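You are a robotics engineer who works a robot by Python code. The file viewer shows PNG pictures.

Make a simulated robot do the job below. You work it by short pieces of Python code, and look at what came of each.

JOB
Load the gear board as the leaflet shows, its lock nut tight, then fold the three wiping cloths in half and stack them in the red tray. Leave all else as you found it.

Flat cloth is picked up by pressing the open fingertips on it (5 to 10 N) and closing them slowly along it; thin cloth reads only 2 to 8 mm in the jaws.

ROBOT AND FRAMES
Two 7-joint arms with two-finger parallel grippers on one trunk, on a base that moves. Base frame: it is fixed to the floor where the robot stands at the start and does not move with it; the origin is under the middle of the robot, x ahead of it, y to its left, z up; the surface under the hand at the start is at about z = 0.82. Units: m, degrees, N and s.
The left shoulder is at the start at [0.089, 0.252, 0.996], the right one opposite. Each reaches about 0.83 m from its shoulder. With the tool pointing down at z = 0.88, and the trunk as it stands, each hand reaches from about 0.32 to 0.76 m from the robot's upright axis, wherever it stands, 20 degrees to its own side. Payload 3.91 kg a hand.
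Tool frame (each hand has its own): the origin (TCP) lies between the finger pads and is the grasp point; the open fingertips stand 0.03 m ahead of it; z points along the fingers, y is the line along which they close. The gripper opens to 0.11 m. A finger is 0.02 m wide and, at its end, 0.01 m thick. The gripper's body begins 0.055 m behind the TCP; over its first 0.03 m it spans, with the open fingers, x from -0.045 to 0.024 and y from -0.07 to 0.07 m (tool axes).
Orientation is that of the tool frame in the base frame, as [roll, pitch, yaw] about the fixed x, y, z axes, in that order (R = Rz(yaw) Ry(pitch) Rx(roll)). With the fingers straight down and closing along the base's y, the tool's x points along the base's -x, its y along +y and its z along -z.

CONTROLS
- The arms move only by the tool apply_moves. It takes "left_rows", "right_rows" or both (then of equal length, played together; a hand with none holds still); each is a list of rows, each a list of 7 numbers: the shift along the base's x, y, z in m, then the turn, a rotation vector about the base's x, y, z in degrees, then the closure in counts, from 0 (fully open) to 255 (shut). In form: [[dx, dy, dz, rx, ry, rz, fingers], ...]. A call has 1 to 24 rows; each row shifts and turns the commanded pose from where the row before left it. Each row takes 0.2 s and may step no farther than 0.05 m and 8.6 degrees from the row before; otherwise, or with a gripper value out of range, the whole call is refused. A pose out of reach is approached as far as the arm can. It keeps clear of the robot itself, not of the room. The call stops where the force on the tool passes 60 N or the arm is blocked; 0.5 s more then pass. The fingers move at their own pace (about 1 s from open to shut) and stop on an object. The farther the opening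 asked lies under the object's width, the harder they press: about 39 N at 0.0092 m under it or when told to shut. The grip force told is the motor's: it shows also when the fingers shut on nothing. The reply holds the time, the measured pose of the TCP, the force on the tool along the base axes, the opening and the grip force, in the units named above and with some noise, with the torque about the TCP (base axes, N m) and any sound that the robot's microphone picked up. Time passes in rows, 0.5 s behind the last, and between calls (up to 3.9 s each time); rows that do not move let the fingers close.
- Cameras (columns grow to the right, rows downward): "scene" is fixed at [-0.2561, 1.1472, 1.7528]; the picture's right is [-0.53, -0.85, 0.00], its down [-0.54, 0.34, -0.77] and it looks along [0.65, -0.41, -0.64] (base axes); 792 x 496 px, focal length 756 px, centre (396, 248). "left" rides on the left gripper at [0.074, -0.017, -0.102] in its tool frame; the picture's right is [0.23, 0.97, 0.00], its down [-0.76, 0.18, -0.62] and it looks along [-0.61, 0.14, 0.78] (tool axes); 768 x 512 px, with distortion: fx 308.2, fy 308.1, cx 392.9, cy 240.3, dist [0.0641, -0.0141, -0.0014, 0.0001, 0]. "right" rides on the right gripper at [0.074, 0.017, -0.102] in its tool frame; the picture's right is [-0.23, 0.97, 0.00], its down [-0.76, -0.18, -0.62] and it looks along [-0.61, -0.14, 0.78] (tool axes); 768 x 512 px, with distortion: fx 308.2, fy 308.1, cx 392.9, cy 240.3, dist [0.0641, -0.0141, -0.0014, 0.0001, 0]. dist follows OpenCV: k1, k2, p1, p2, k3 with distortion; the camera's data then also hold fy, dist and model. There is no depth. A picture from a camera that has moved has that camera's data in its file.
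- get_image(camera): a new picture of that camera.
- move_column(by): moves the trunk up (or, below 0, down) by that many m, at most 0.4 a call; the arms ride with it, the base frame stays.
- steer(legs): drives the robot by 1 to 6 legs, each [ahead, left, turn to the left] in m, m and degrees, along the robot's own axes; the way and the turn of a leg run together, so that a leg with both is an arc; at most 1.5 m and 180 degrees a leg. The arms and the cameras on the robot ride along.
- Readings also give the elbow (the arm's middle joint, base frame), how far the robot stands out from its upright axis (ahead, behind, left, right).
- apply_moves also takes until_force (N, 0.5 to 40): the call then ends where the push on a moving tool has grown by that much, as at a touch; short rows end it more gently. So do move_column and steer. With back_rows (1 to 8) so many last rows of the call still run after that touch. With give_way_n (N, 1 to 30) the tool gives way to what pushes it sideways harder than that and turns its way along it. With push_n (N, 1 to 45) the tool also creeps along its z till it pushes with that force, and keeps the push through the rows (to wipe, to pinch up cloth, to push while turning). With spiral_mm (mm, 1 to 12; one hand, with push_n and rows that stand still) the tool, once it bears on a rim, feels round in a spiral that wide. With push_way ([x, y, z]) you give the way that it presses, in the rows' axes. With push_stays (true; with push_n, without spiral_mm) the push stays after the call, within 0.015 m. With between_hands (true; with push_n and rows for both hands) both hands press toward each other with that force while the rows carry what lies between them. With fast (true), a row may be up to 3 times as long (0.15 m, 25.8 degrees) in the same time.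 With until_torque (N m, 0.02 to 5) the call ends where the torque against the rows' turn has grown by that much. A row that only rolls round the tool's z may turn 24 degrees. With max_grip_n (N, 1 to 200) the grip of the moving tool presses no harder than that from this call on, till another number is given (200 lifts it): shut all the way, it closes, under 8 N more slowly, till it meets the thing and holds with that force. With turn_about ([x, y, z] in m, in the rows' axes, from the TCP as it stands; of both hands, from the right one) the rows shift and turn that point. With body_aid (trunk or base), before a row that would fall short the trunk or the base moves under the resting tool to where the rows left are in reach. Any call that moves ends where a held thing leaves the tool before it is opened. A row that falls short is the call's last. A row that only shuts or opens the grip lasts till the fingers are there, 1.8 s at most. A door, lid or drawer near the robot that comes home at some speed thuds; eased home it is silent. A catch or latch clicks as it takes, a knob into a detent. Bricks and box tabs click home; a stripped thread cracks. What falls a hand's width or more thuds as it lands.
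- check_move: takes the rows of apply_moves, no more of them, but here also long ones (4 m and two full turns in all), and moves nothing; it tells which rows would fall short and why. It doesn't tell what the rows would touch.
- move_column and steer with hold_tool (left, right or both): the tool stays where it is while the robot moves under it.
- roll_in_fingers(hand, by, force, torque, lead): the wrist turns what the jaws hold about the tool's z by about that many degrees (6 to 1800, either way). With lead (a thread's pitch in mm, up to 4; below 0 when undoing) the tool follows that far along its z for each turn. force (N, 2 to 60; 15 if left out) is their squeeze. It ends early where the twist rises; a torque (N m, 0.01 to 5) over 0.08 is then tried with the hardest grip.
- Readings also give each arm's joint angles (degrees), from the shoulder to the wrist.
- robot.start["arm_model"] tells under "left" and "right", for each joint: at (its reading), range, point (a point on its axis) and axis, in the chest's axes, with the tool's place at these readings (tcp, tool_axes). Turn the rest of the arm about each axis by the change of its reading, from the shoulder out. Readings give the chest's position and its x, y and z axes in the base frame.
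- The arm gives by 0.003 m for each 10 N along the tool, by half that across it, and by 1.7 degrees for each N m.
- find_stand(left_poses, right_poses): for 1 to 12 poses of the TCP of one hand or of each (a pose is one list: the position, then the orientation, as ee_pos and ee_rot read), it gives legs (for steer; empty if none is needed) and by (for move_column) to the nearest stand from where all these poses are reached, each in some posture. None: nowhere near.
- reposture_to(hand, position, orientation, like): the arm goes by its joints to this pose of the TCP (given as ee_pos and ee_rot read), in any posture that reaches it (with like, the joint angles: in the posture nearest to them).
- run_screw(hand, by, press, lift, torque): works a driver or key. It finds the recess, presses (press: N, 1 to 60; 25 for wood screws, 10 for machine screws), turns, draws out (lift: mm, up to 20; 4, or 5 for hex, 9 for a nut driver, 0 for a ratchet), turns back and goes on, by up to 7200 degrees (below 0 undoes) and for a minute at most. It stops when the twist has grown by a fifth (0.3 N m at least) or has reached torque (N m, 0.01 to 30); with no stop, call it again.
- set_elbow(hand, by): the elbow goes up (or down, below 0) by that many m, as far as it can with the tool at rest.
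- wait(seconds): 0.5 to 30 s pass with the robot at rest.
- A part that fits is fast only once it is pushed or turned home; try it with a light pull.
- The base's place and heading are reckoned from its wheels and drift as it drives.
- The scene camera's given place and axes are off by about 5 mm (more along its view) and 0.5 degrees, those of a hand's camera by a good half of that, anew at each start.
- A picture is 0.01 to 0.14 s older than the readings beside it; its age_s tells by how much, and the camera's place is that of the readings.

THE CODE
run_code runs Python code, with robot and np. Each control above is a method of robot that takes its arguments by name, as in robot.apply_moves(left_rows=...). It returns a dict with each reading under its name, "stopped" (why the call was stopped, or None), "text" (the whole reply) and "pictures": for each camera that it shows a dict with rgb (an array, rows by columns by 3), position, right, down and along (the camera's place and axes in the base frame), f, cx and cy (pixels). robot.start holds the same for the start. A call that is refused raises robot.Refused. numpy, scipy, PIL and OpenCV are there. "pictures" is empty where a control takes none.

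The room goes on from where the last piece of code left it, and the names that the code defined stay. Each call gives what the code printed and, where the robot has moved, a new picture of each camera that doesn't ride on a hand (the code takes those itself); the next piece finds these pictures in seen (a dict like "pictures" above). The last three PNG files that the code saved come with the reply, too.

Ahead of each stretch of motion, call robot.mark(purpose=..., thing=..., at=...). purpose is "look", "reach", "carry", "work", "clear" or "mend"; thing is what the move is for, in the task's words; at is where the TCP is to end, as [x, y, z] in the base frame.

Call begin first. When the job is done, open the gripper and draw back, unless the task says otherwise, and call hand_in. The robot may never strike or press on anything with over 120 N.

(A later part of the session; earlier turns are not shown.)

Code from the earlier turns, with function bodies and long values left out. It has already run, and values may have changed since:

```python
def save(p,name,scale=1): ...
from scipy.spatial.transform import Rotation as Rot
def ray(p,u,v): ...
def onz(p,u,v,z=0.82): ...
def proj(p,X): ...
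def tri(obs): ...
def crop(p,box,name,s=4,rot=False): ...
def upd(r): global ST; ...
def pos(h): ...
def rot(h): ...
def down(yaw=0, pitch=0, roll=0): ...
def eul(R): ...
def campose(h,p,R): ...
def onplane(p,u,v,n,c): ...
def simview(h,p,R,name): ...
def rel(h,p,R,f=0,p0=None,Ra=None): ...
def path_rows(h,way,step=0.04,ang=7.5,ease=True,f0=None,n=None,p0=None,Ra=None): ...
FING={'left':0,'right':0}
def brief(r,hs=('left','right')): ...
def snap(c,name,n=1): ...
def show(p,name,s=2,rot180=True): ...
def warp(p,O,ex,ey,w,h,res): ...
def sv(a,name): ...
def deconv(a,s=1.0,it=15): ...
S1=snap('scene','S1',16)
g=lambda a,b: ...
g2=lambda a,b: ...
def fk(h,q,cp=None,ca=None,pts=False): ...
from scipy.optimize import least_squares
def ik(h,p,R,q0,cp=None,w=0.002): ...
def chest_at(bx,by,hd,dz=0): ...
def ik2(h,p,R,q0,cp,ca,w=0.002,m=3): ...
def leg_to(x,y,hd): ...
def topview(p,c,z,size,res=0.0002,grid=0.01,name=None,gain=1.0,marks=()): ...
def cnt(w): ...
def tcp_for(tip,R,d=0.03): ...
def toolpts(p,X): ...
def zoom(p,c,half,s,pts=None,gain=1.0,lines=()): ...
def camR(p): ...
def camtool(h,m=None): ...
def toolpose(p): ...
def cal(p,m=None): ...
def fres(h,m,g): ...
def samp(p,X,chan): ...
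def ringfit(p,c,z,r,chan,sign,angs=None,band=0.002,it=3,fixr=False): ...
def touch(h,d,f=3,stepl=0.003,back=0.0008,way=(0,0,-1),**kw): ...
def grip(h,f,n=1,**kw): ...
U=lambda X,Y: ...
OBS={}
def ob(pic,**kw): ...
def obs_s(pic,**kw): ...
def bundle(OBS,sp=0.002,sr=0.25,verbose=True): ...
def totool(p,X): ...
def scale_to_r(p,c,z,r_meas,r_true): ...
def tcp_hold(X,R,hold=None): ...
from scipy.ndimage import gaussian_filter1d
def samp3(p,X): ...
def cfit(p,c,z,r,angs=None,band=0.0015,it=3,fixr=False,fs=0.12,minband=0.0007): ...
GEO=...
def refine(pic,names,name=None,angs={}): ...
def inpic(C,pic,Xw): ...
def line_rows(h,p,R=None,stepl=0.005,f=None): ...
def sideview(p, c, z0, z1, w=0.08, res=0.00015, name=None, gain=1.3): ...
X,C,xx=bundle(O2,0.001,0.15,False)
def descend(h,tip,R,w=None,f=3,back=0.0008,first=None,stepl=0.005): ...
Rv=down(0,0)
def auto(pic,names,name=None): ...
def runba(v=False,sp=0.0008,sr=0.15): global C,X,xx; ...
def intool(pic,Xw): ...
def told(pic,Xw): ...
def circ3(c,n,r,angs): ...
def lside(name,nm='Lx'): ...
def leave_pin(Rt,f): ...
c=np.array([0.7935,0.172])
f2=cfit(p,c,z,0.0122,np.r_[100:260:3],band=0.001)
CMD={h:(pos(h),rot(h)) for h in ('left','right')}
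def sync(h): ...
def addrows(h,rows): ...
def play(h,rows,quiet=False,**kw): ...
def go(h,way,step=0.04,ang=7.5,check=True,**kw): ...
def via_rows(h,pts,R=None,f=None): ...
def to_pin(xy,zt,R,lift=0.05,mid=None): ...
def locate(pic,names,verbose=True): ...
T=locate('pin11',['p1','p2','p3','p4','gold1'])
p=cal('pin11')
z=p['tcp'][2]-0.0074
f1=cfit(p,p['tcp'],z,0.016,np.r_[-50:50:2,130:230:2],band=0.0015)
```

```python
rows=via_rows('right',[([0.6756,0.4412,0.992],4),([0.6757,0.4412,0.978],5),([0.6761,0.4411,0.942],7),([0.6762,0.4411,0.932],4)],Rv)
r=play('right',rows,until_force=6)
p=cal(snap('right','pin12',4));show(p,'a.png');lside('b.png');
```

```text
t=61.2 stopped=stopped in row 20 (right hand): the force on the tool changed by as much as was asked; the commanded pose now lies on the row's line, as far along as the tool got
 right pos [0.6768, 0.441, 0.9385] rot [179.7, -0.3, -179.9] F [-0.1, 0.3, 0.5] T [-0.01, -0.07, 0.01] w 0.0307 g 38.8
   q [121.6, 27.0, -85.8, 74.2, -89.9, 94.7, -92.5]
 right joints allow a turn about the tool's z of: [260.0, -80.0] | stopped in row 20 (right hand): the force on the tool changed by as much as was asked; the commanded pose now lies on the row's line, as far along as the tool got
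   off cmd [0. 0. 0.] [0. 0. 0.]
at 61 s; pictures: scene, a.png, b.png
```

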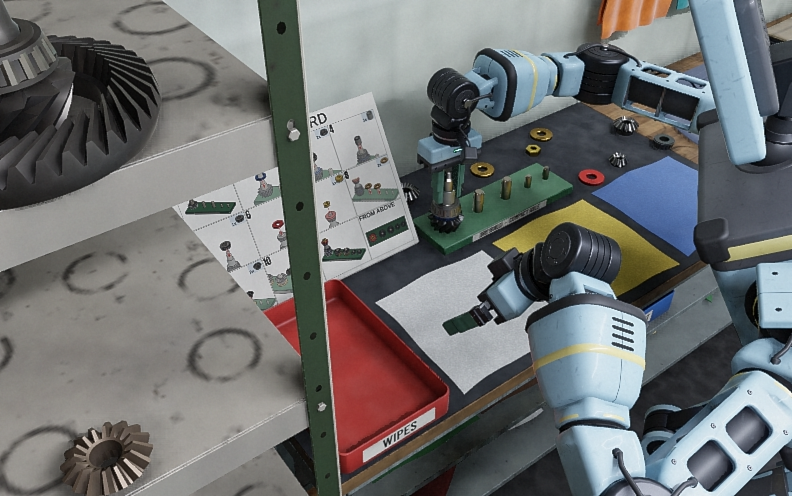

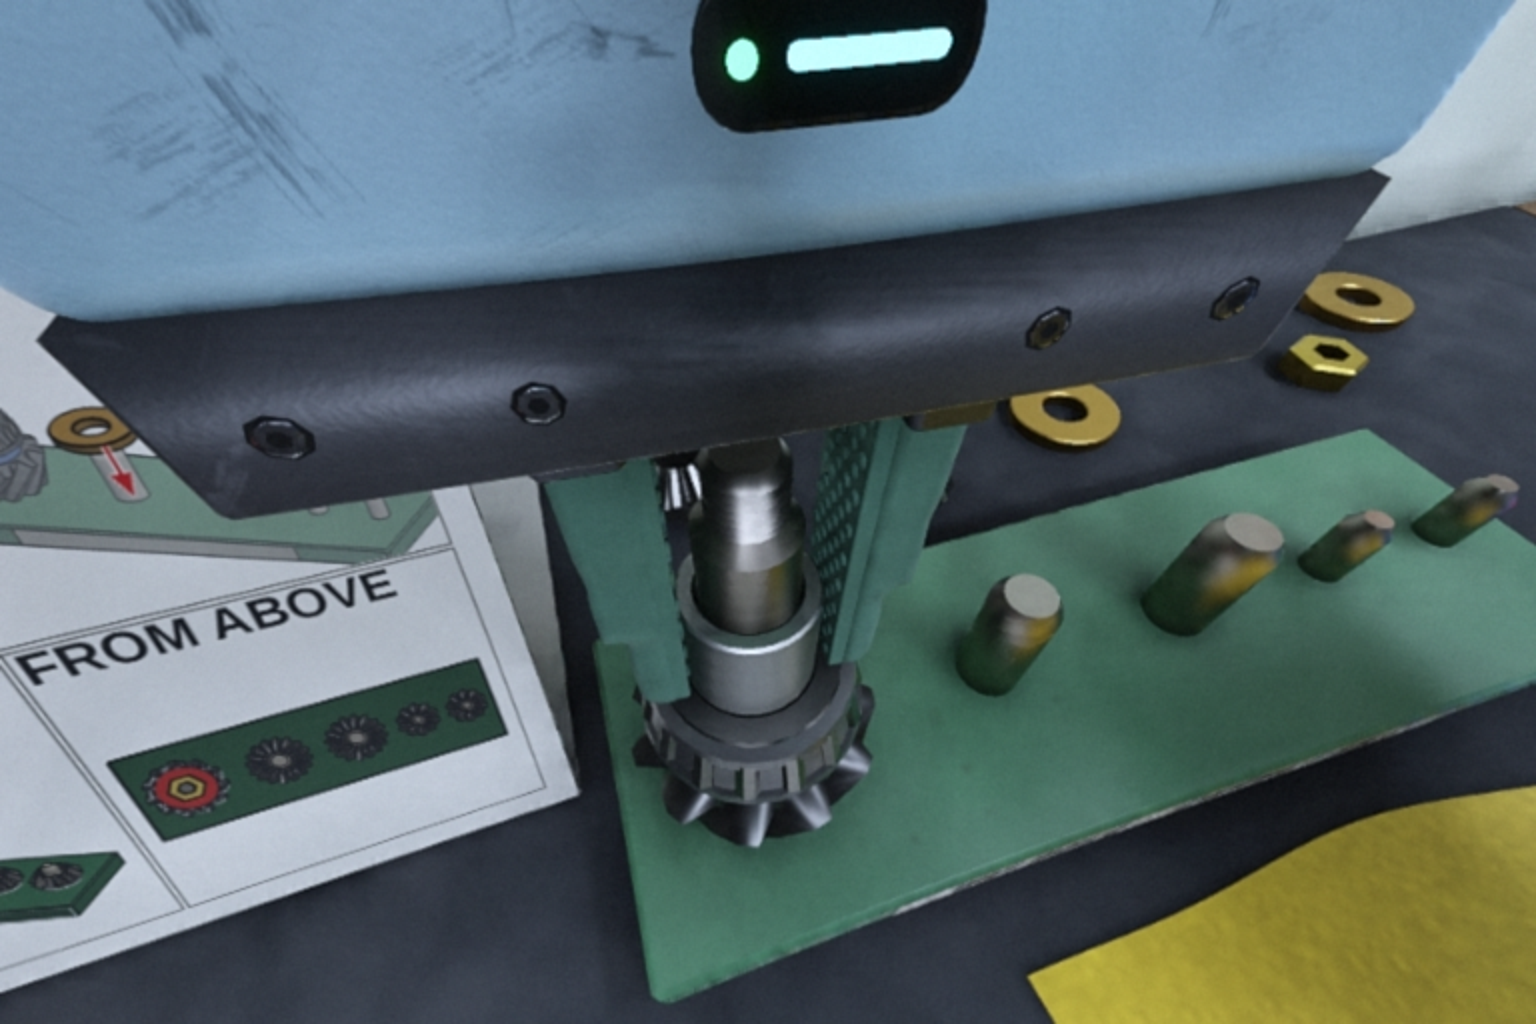

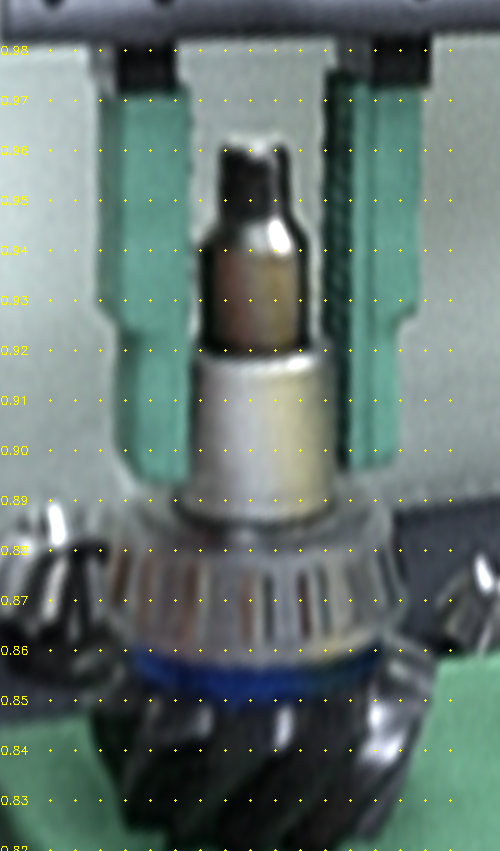

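```python
robot.mark(purpose='clear',thing='spacer sleeve',at=[0.677,0.441,1.01])
f=cnt(0.062)
grip('right',cnt(0.05),quiet=True)
Rq=down(-10,0)
way=leave_pin(Rv,f)+[([0.675,-0.10,0.95],Rq,f),(tcp_for([0.673,-0.176,0.858],Rq),Rq,f)]
robot.mark(purpose='reach',thing='small bearing',at=[0.673,-0.176,0.853])
go('right',way,step=0.045)
p=cal(snap('right','bS_h',6));show(p,'a.png')
```

```text
t=65.7 stopped=None
 right pos [0.6723, -0.1765, 0.8868] rot [179.9, 0.1, 169.9] F [-0.2, 0.3, -0.2] T [-0.05, -0.03, 0.0] w 0.0618 g 0.0
   q [124.5, 123.4, -94.7, 111.5, -92.6, 89.6, -141.5]
 right joints allow a turn about the tool's z of: [310.0, -30.0]
   off cmd [-0.7 -0.5 -1.2] [ 0.08 -0.12 -0.1 ]
at 66 s; pictures: scene, a.png
```

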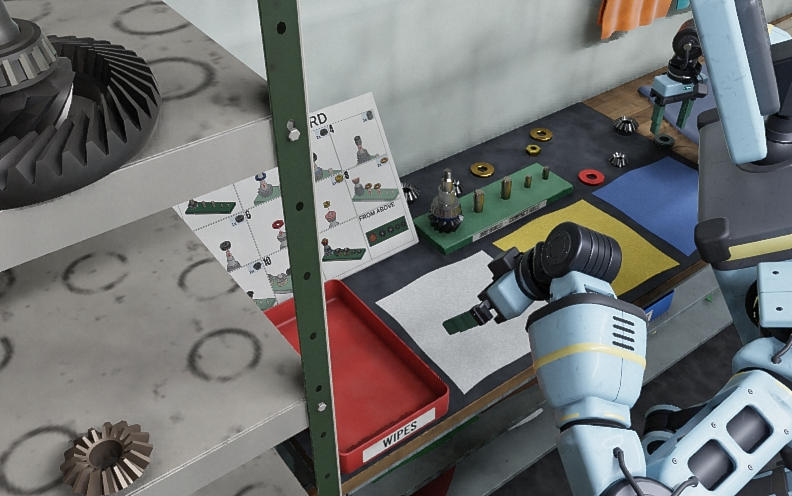

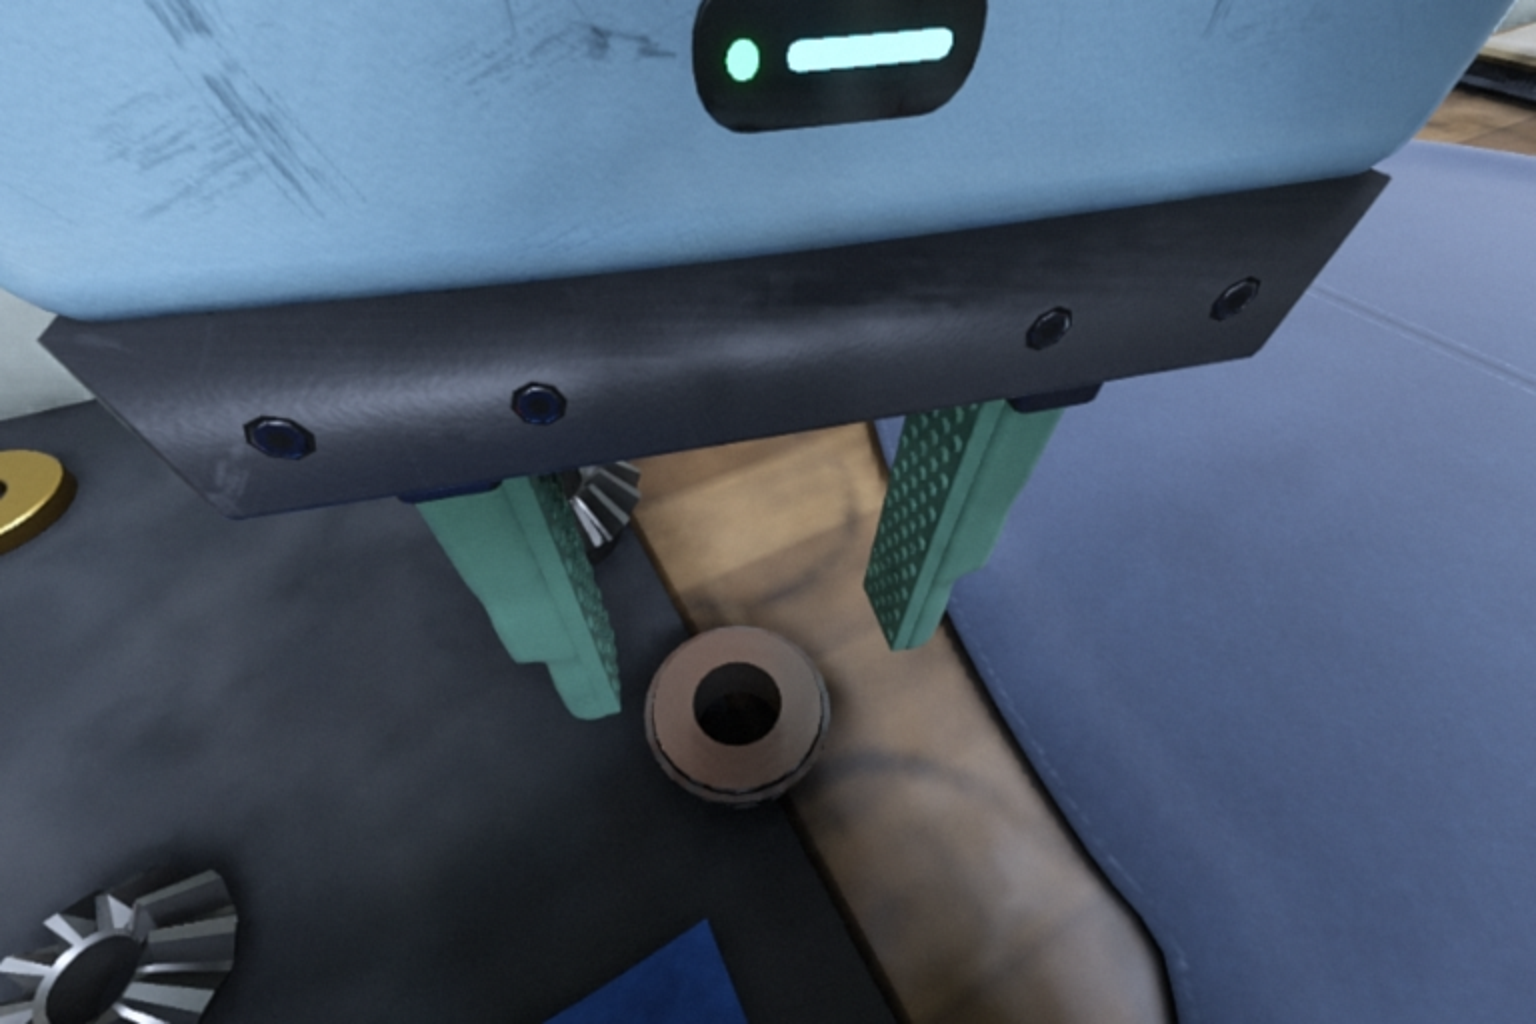

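```python
def edges(p,c,z,r,angs,band=0.001):
    angs=np.radians(np.array(angs));D=np.stack([np.cos(angs),np.sin(angs)],1);c=np.array(c[:2])
    rs=r+np.arange(-band-0.0005,band+0.0005+1e-9,0.00005)
    Xs=np.concatenate([c+D[:,None]*rs[None,:,None],np.full((len(angs),len(rs),1),z)],2)
    gr=np.linalg.norm(gaussian_filter1d(samp3(p,Xs),3,axis=1,order=1),axis=2)[:,10:-10];j=gr.argmax(1);ok=(j>0)&(j<gr.shape[1]-1)
    return np.c_[(c+D*rs[10:-10][j][:,None])[ok],np.full(ok.sum(),z)]
def tiltfit(p,Es,c,z,rs):
    o=p['position']
    def f(x):
        n=np.array([x[2],x[3],1.]);n/=np.linalg.norm(n);cc=np.r_[x[:2],z];out=[]
        for k,E in enumerate(Es):
            D=E-o;Y=o+D*(((cc-o)@n)/(D@n))[:,None];out.append((np.linalg.norm(Y-cc,axis=1)-x[4+k])*1000)
        return np.concatenate(out)
    s=least_squares(f,np.r_[c[:2],0,0,rs],loss='cauchy',f_scale=0.1,x_scale=[.001,.001,.02,.02]+[.001]*len(rs));return s.x,np.median(np.abs(s.fun))
p=cal('bS_h');z=0.838;c=onz(p,*U(737,703),z)
f1=cfit(p,c,z,0.0115);f2=cfit(p,c,z,0.0225,np.r_[60:300:3],band=0.001);print(f1,f2)
print(tiltfit(p,[edges(p,f1,z,f1[2],np.r_[0:360:3])],f1,z,[f1[2]]))
topview(p,c,z,0.08,0.0001,0.005,'a.png',2,[f1[:3],f2[:3]])
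print(tri([(p,*U(737,703)),(cal('Lpark1'),*OBS[('Lpark1','bearS')]),(S1,*OBS[('S1','bearS')])]))
Sx=snap('scene','Sx',12)
sv(np.concatenate([zoom(S1,(664,141),16,16,gain=1.5),zoom(cal('Lpark1'),U(1182,803),32,8,gain=2)[::-1,::-1]],1),'b.png')
```

```text
[ 0.6674 -0.1705  0.0113  0.0001] [ 0.668  -0.1702  0.023   0.0002]
(array([ 0.6674, -0.1705,  0.0278, -0.0003,  0.0114]), np.float64(0.04014633988067007))
(array([ 0.6717, -0.1704,  0.8369]), [np.float64(0.003964004752665582), np.float64(0.007895084698034491), np.float64(0.011671637061742308)])
at 66 s; pictures: a.png, b.png
```

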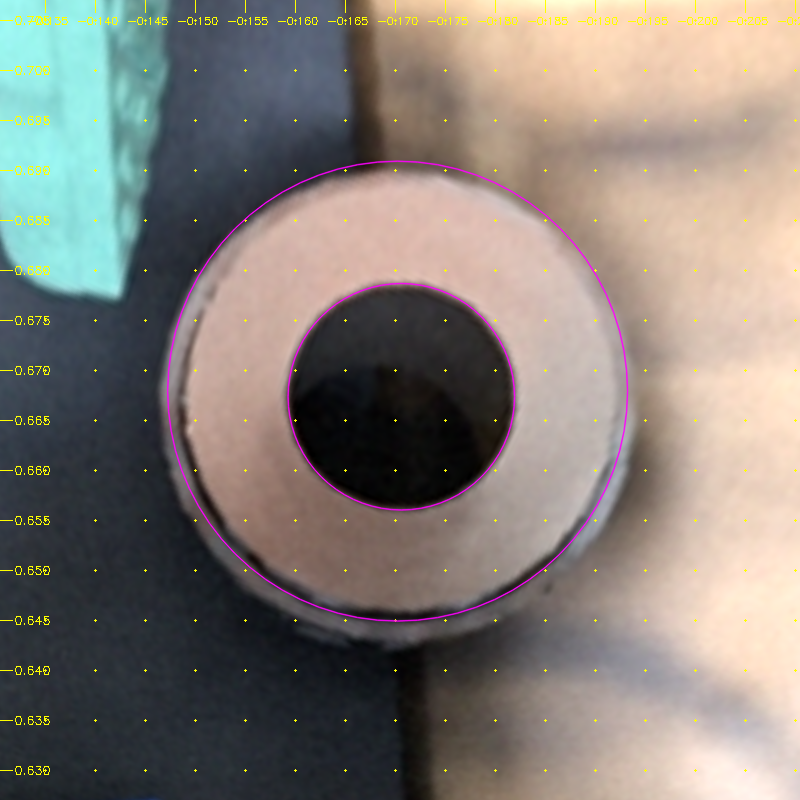

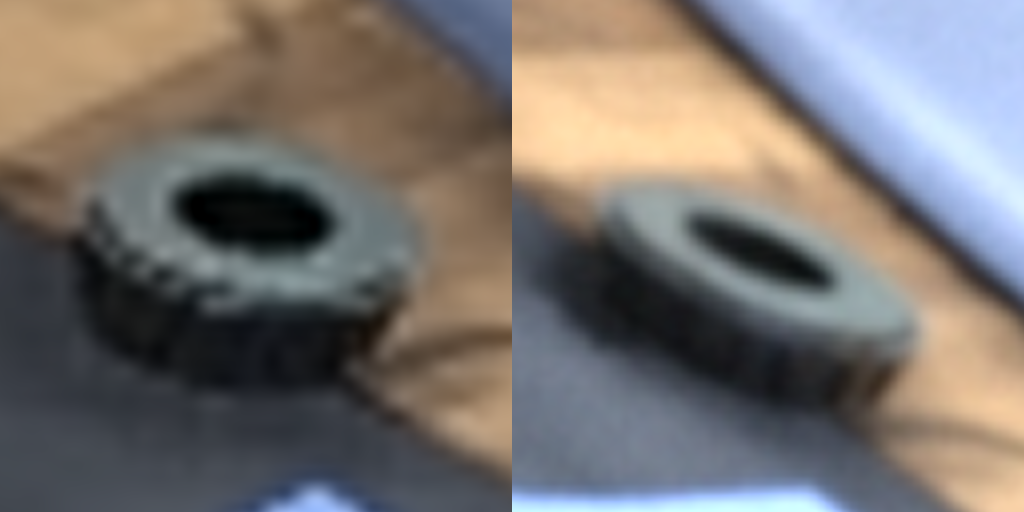

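```python
go('right',[(tcp_for([0.6674,-0.1705,0.843],Rq),Rq,cnt(0.062)),(tcp_for([0.6674,-0.1705,0.8245],Rq),Rq,cnt(0.062))],step=0.015)
grip('right',cnt(0.034))
p=cal(snap('right','bS_g',6))
def inhand(p,tz,r,angs=None,band=0.0015,name=None,rtrue=None):
    c=p['tcp']+p['R'].apply([0,0,tz]);z=c[2]
    f1=cfit(p,c,z,r,angs,band=band,it=4);h=totool(p,np.r_[f1[:2],z]);print('fit',f1,'in tool',h)
    if rtrue: print('  scaled',totool(p,scale_to_r(p,f1,z,f1[2],rtrue)))
    if name: topview(p,c,z,0.07,0.00009,0.005,name,1.6,[f1[:3]])
    return h
HOLD=inhand(p,p['tcp'][2]-0.838,0.0113,name='a.png',rtrue=0.0113)
```

```text
t=66.8 stopped=None
 right pos [0.6667, -0.1706, 0.8541] rot [180.0, 0.2, 169.8] F [0.0, 0.3, -0.1] T [-0.04, 0.0, 0.0] w 0.0618 g 0.1
   q [123.1, 123.5, -100.0, 112.7, -94.5, 83.5, -139.9]
 right joints allow a turn about the tool's z of: [310.0, -30.0]
   off cmd [-0.7 -0.1 -0.4] [-0.04 -0.2  -0.2 ]
t=67.4 stopped=None
 right pos [0.6667, -0.1706, 0.8539] rot [180.0, 0.2, 169.9] F [0.1, 0.0, 0.0] T [-0.01, -0.02, 0.01] w 0.0473 g 38.8
   q [123.1, 123.5, -100.0, 112.7, -94.5, 83.5, -140.0]
 right joints allow a turn about the tool's z of: [310.0, -30.0]
   off cmd [-0.7 -0.1 -0.6] [-0.03 -0.2  -0.1 ]
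fit [ 0.6683 -0.1706  0.0113  0.0001] in tool [-0.0014  0.0002  0.0161]
  scaled [-0.0013  0.0002  0.0159]
at 67 s; pictures: scene, a.png
```

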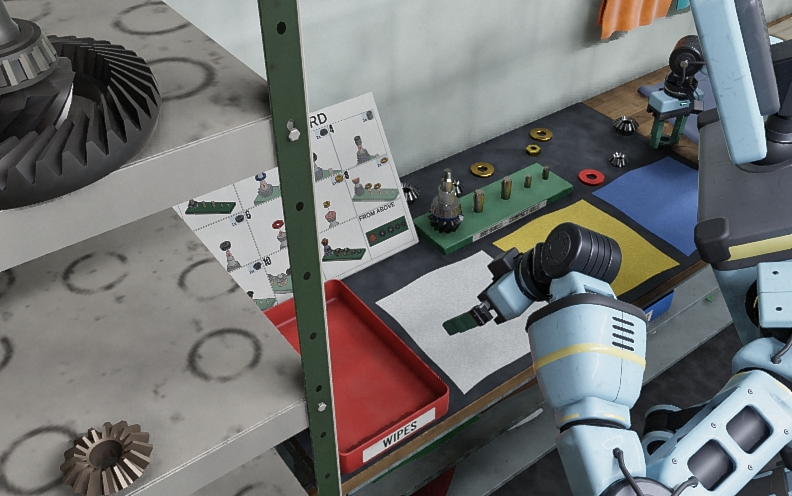

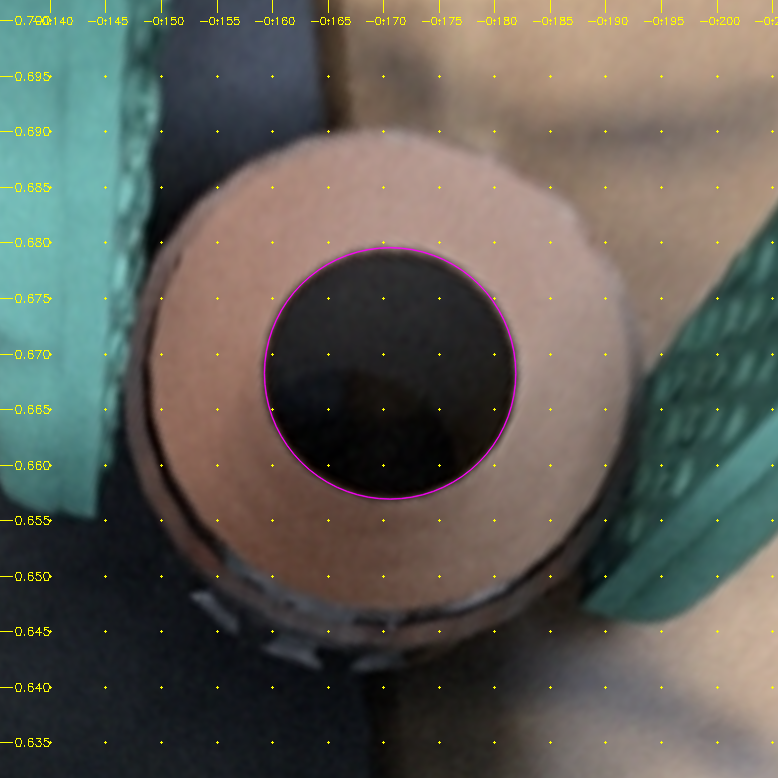

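```python
sync('right')
robot.mark(purpose='carry',thing='small bearing',at=[0.676,0.441,0.966])
to_pin([0.6754,0.4410],1.014,Rv,0.05,[([0.672,-0.05,0.965],down(-7),FING['right'])])
p=cal(snap('right','pin13',8));show(p,'a.png')
T=locate('pin13',['p1','p2','p3','p4','gold1']);print(T(X['pin']))
h=inhand(p,0.016,0.0113);print('foot',p['tcp']+p['R'].apply([h[0],h[1],0.034]))
```

```text
t=71.7 stopped=None
 right pos [0.6762, 0.4411, 1.0138] rot [-179.9, 0.0, 179.8] F [0.3, 0.2, -1.5] T [-0.02, 0.03, 0.0] w 0.0473 g 38.4
   q [127.4, 25.1, -82.4, 70.9, -87.3, 102.3, -93.1]
 right joints allow a turn about the tool's z of: [260.0, -70.0]
   off cmd [ 0.8  0.1 -0.2] [-0.1  0.  -0.2]
   p1 [0.6822 0.3556 0.0075 0.0001]
   p2 [0.6879 0.2803 0.0076 0.0001]
   p3 [0.692  0.2179 0.004  0.0001]
   p4 [0.6958 0.1656 0.0041 0.0001]
   gold1 [0.8113 0.2425 0.0251 0.0002]
  corr [ 0.0001 -0.0001  0.0001 -0.1413 -0.0415  0.0717] res [-0.2  0.7  0.1 -0.2 -0.2  0.1 -0.1 -0.5  0.7 -0. ]
[0.677  0.441  0.9717]
fit [0.6774 0.441  0.0113 0.0001] in tool [-0.0013  0.0002  0.016 ]
foot [0.6774 0.441  0.9798]
at 72 s; pictures: scene, a.png
```

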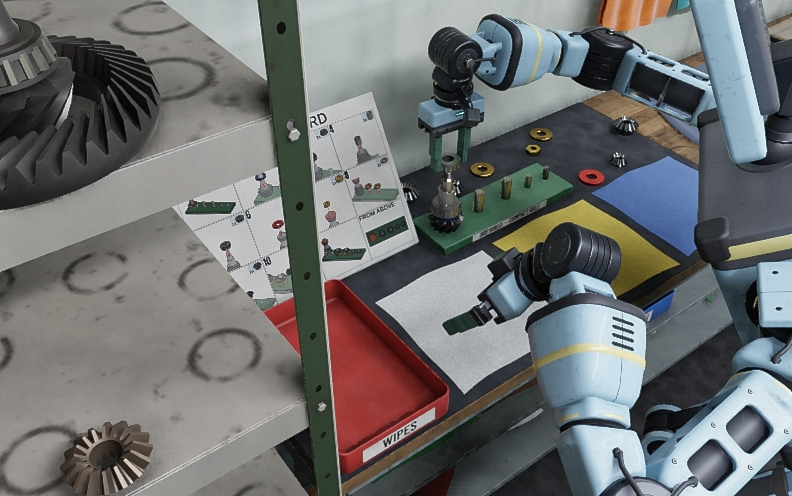

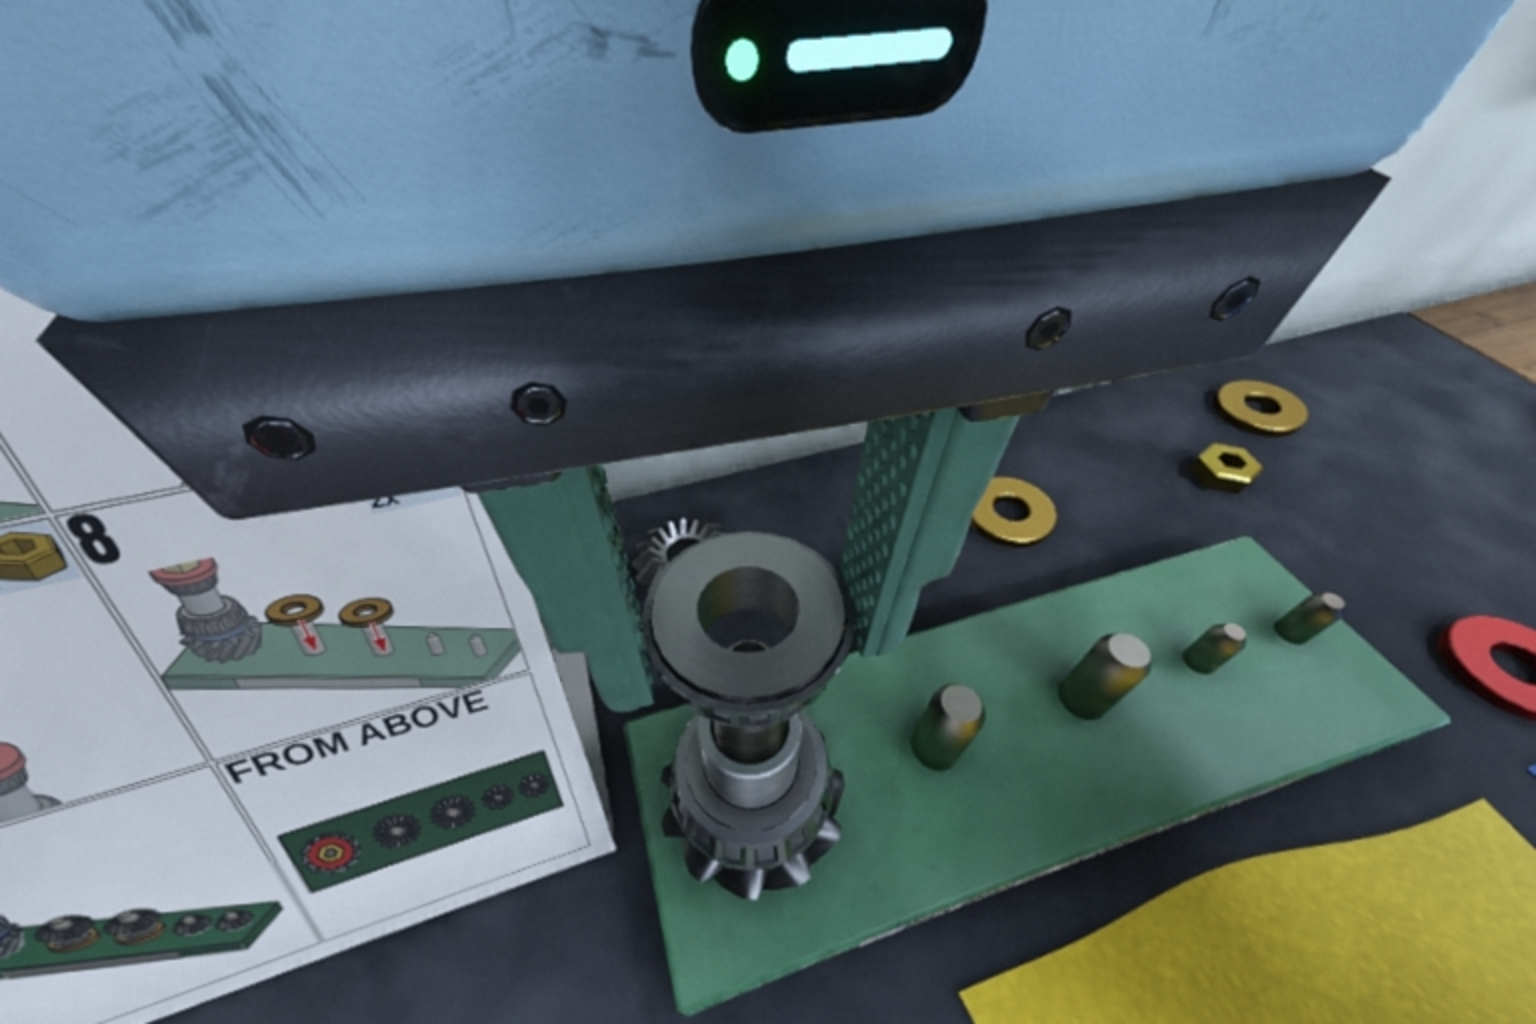

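```python
sync('right')
rows=via_rows('right',[([0.6757,0.4410,0.992],4),([0.6758,0.4410,0.978],5),([0.6760,0.4410,0.968],3),([0.6760,0.4410,0.962],3)],Rv)
r=play('right',rows,until_force=6)
p=cal(snap('right','pin14',4));show(p,'a.png');lside('b.png');
```

```text
t=75.4 stopped=stopped in row 15 (right hand): the force on the tool changed by as much as was asked; the commanded pose now lies on the row's line, as far along as the tool got
 right pos [0.6757, 0.441, 0.9674] rot [-179.9, 0.2, -179.7] F [0.0, 0.1, 0.4] T [-0.02, -0.02, 0.0] w 0.0473 g 38.7
   q [123.2, 26.3, -83.6, 73.5, -89.8, 98.2, -92.7]
 right joints allow a turn about the tool's z of: [260.0, -80.0] | stopped in row 15 (right hand): the force on the tool changed by as much as was asked; the commanded pose now lies on the row's line, as far along as the tool got
   off cmd [0. 0. 0.] [0. 0. 0.]
at 75 s; pictures: scene, a.png, b.png
```

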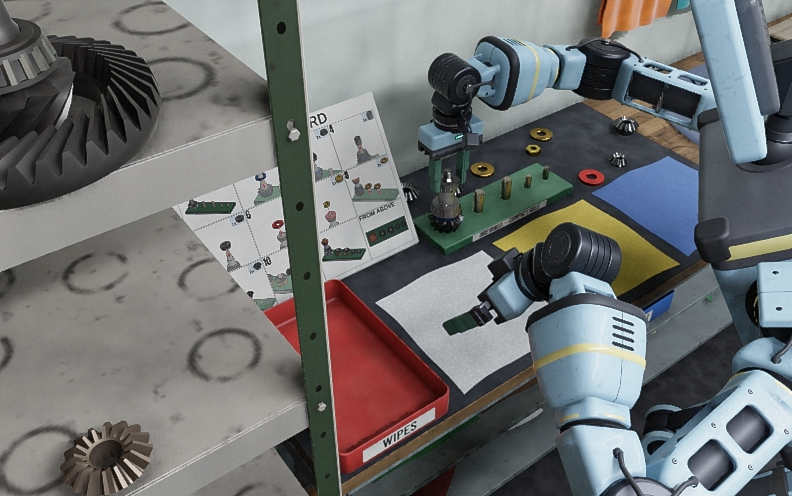

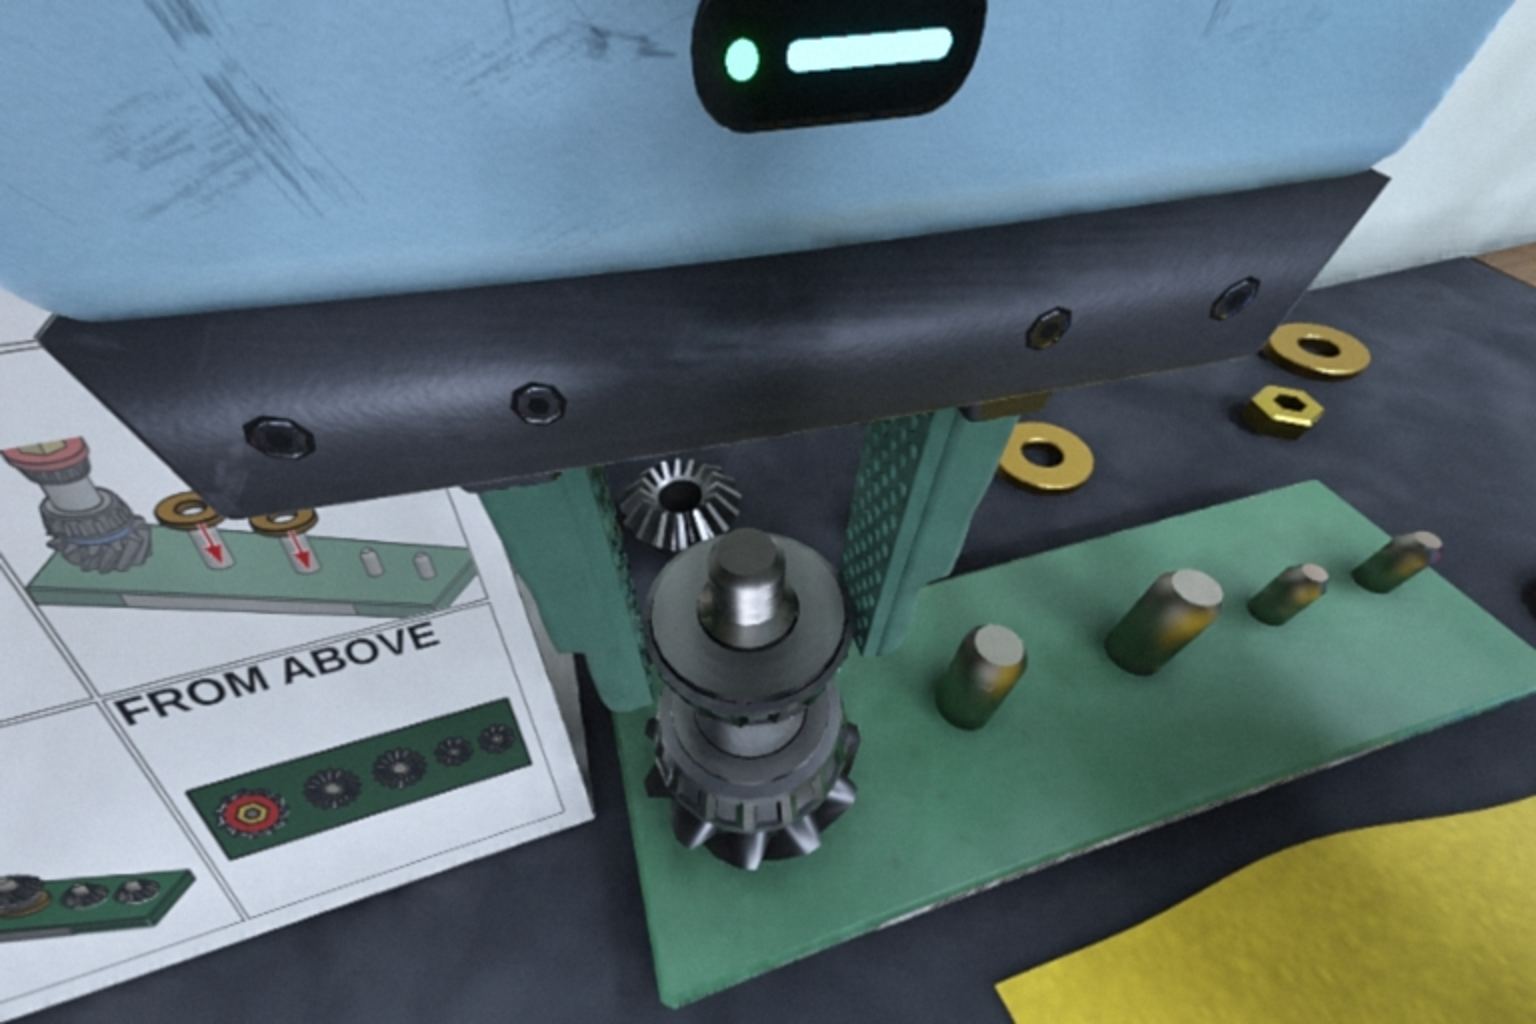

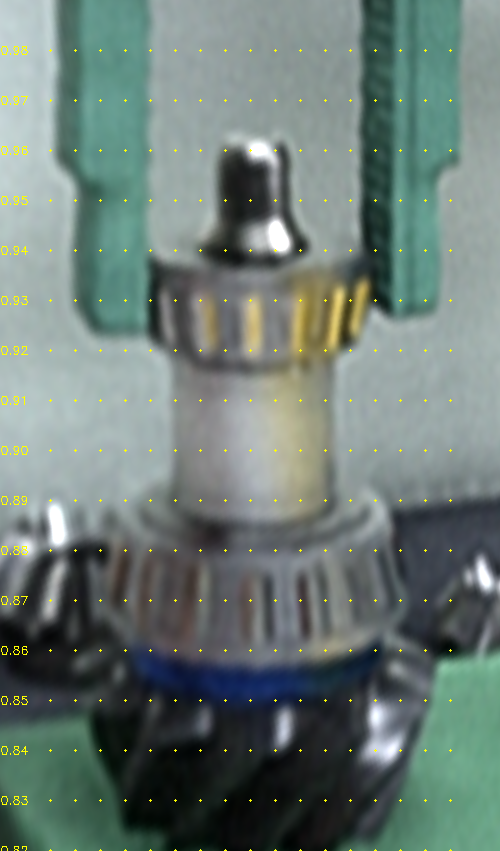

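```python
robot.mark(purpose='clear',thing='small bearing',at=[0.676,0.441,1.01])
f=cnt(0.068)
grip('right',f,quiet=True)
way=leave_pin(Rv,f)+[([0.662,0.11,0.93],Rv,f),(tcp_for([0.660,0.061,0.845],Rv),Rv,f)]
robot.mark(purpose='reach',thing='red washer',at=[0.660,0.061,0.851])
go('right',way,step=0.045)
p=cal(snap('right','red_h',6));show(p,'a.png')
z=0.8275;c=onz(p,*proj(p,X['red'])[0],z)
f1=cfit(p,c,z,0.0266,np.r_[-60:60:3],band=0.002);f2=cfit(p,c,z,0.0113,np.r_[100:260:4],band=0.002);print(f1,f2)
topview(p,c,z,0.08,0.0001,0.005,'b.png',1.3,[f1[:3],f2[:3]]);
```

```text
t=78.8 stopped=None
 right pos [0.6598, 0.0605, 0.8745] rot [179.8, -0.2, 179.9] F [-0.2, 0.3, -0.3] T [-0.03, -0.04, 0.0] w 0.0681 g 0.1
   q [109.1, 94.3, -85.2, 125.8, -92.8, 84.3, -107.9]
 right joints allow a turn about the tool's z of: [280.0, -60.0]
   off cmd [-0.2 -0.5 -0.5] [ 0.2  0.2 -0.1]
[0.6586 0.0621 0.0269 0.0001] [0.659  0.0623 0.0115 0.0001]
at 79 s; pictures: scene, a.png, b.png
```

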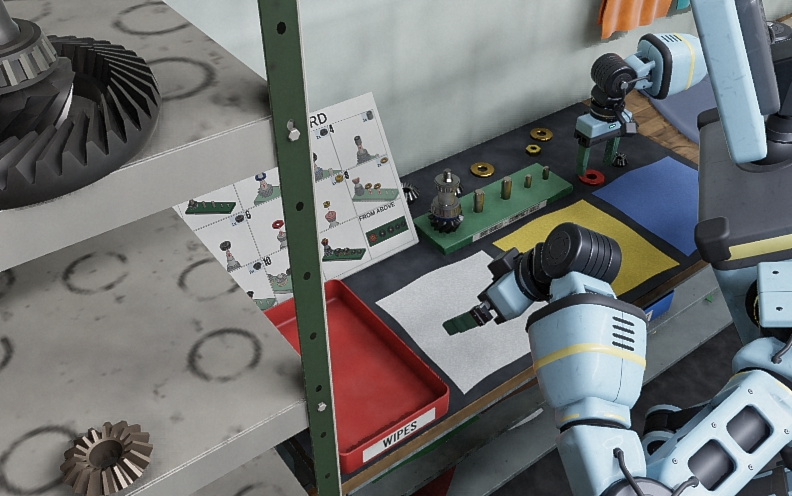

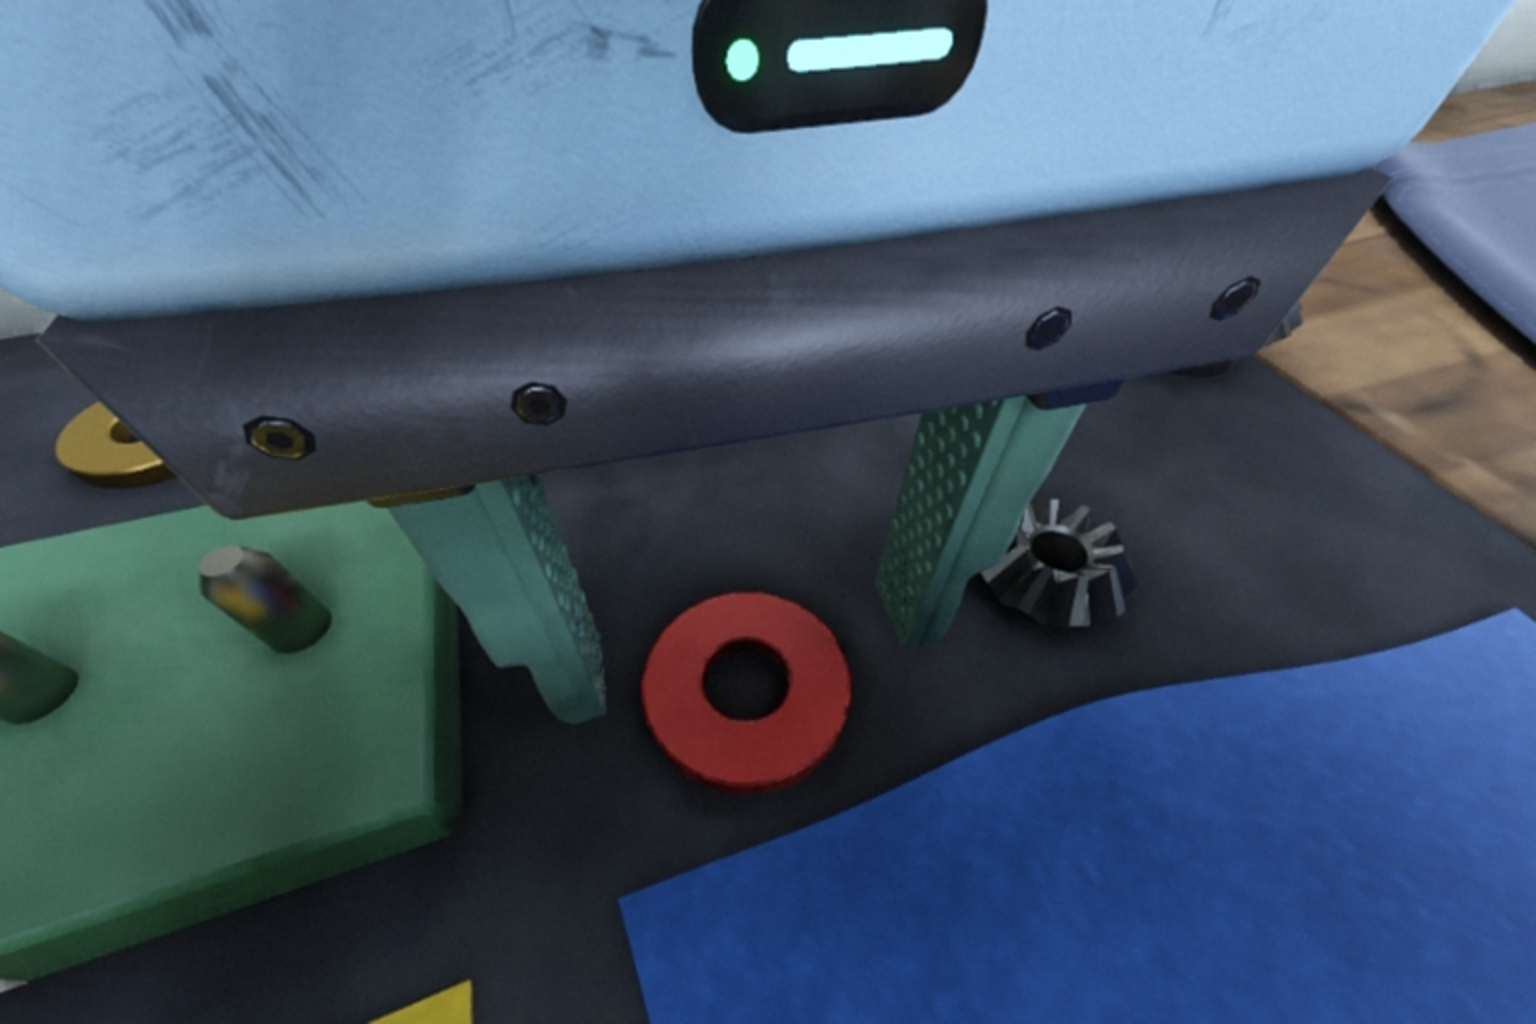

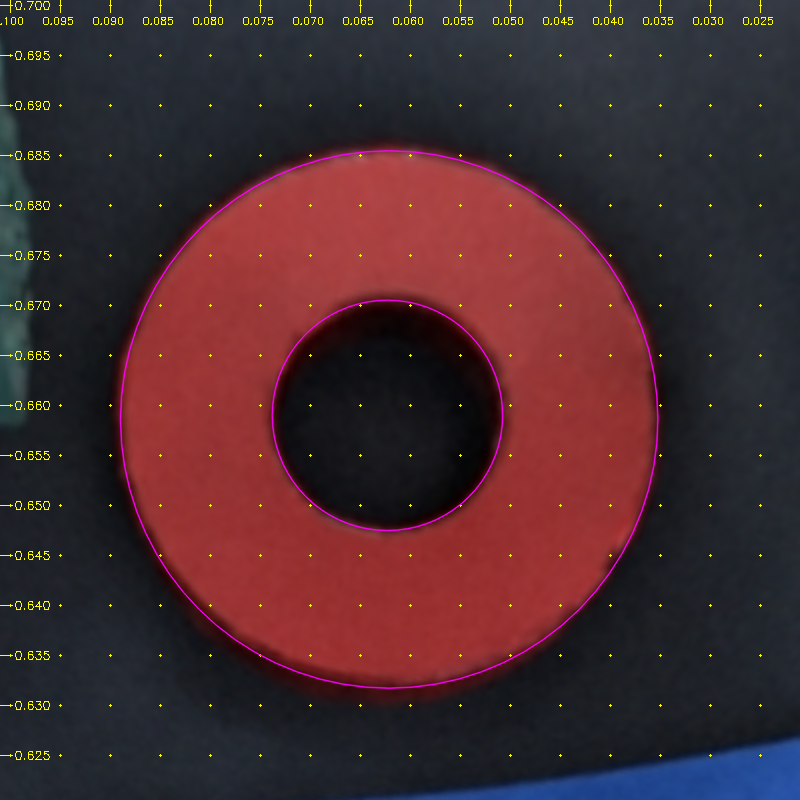

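```python
def down_touch(h,xy,ztcp,R,f=3,back=0.0007,n1=3,zfast=None):
    """centre on the way down; the last 5 mm in short rows; eases off by back at the touch"""
    z0=CMD[h][0][2];zm=ztcp+0.005;n=max(2,int(np.ceil((z0-zm)/0.005)));n1=min(n1,n-1)
    rows=via_rows(h,[(list(xy)+[z0-(z0-zm)*n1/n],n1),(list(xy)+[zm],n-n1),(list(xy)+[ztcp],3)],R)
    rows=rows+[[0,0,back,0,0,0,FING[h]]]
    return play(h,rows,until_force=f,back_rows=1)
down_touch('right',[0.6596,0.0622],0.8495,Rv)
grip('right',cnt(0.040))
p=cal(snap('right','red_g',6))
HOLD=inhand(p,p['tcp'][2]-0.8275,0.0115,name='a.png');inhand(p,p['tcp'][2]-0.8275,0.0268,np.r_[-50:50:2,130:230:2]);
```

```text
t=80.7 stopped=None
 right pos [0.66, 0.0621, 0.8498] rot [179.9, -0.1, 179.9] F [0.0, 0.3, 0.0] T [-0.04, 0.0, 0.0] w 0.0681 g 0.1
   q [106.3, 93.4, -87.1, 125.2, -95.6, 80.5, -107.3]
 right joints allow a turn about the tool's z of: [280.0, -60.0]
   off cmd [ 0.4 -0.1 -0.4] [ 0.1  0.1 -0.1]
t=81.5 stopped=None
 right pos [0.66, 0.0621, 0.8498] rot [179.9, -0.1, 179.9] F [-0.1, 0.2, 0.0] T [-0.01, -0.01, 0.0] w 0.0528 g 38.7
   q [106.3, 93.4, -87.1, 125.2, -95.6, 80.5, -107.3]
 right joints allow a turn about the tool's z of: [280.0, -60.0]
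   off cmd [ 0.4 -0.1 -0.4] [ 0.1  0.1 -0.1]
fit [0.6593 0.0624 0.0114 0.0001] in tool [0.0005 0.0003 0.0224]
fit [0.6593 0.0623 0.0268 0.0001] in tool [0.0005 0.0002 0.0224]
at 82 s; pictures: scene, a.png
```

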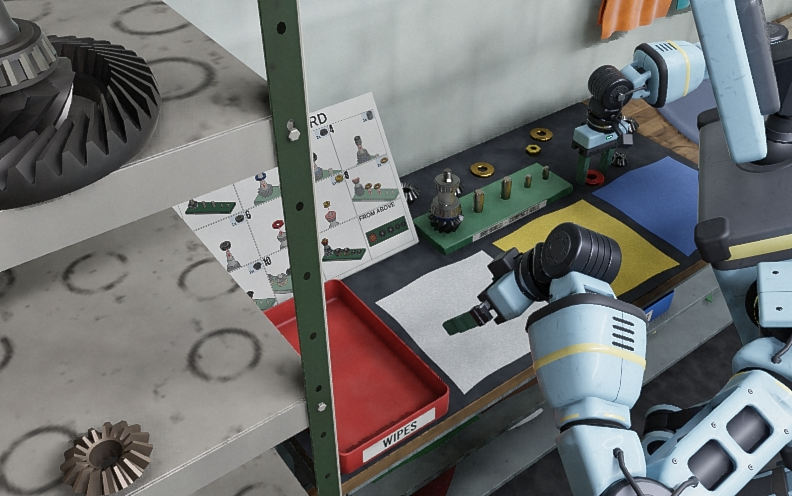

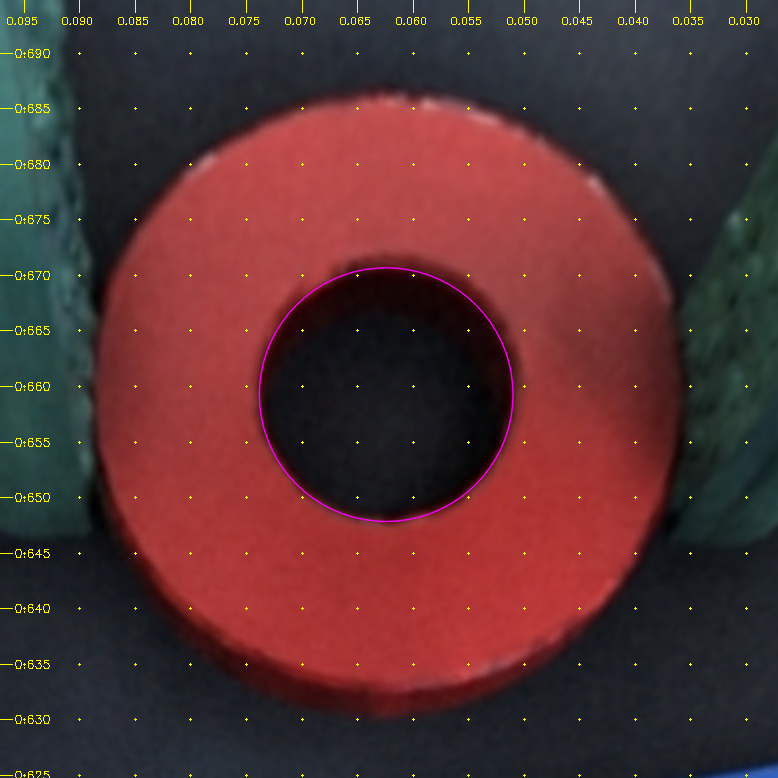

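```python
sync('right')
robot.mark(purpose='carry',thing='red washer',at=[0.677,0.441,0.982])
to_pin([0.6769,0.4409],1.011,Rv,0.06,[([0.665,0.17,0.975],Rv,FING['right'])])
p=cal(snap('right','pin15',8));show(p,'a.png')
T=locate('pin15',['p1','p2','p3','p4']);print(T(X['pin']))
h=inhand(p,0.0230,0.0118);print('foot',p['tcp']+p['R'].apply([h[0],h[1],0.030]))
```

```text
t=84.6 stopped=None
 right pos [0.6768, 0.4413, 1.0105] rot [-179.9, 0.0, 179.8] F [-0.2, 0.3, -0.7] T [-0.05, -0.03, 0.0] w 0.0528 g 38.9
   q [125.6, 25.0, -80.6, 70.9, -89.1, 102.8, -93.2]
 right joints allow a turn about the tool's z of: [260.0, -70.0]
   off cmd [-0.1  0.4 -0.5] [-0.1  0.  -0.2]
   p1 [0.6824 0.3556 0.0076 0.0001]
   p2 [0.688  0.2804 0.0076 0.0001]
   p3 [0.6921 0.2178 0.0041 0.0001]
   p4 [0.6961 0.1655 0.0042 0.0001]
  corr [ 0.     -0.0001  0.0004 -0.1236 -0.0281  0.1216] res [ 0.   0.2 -0.   0.2  0.   0.1  0.  -0.8]
[0.677  0.4411 0.9719]
fit [0.6765 0.4413 0.0116 0.0001] in tool [0.0002 0.0002 0.023 ]
foot [0.6765 0.4413 0.9804]
at 85 s; pictures: scene, a.png
```

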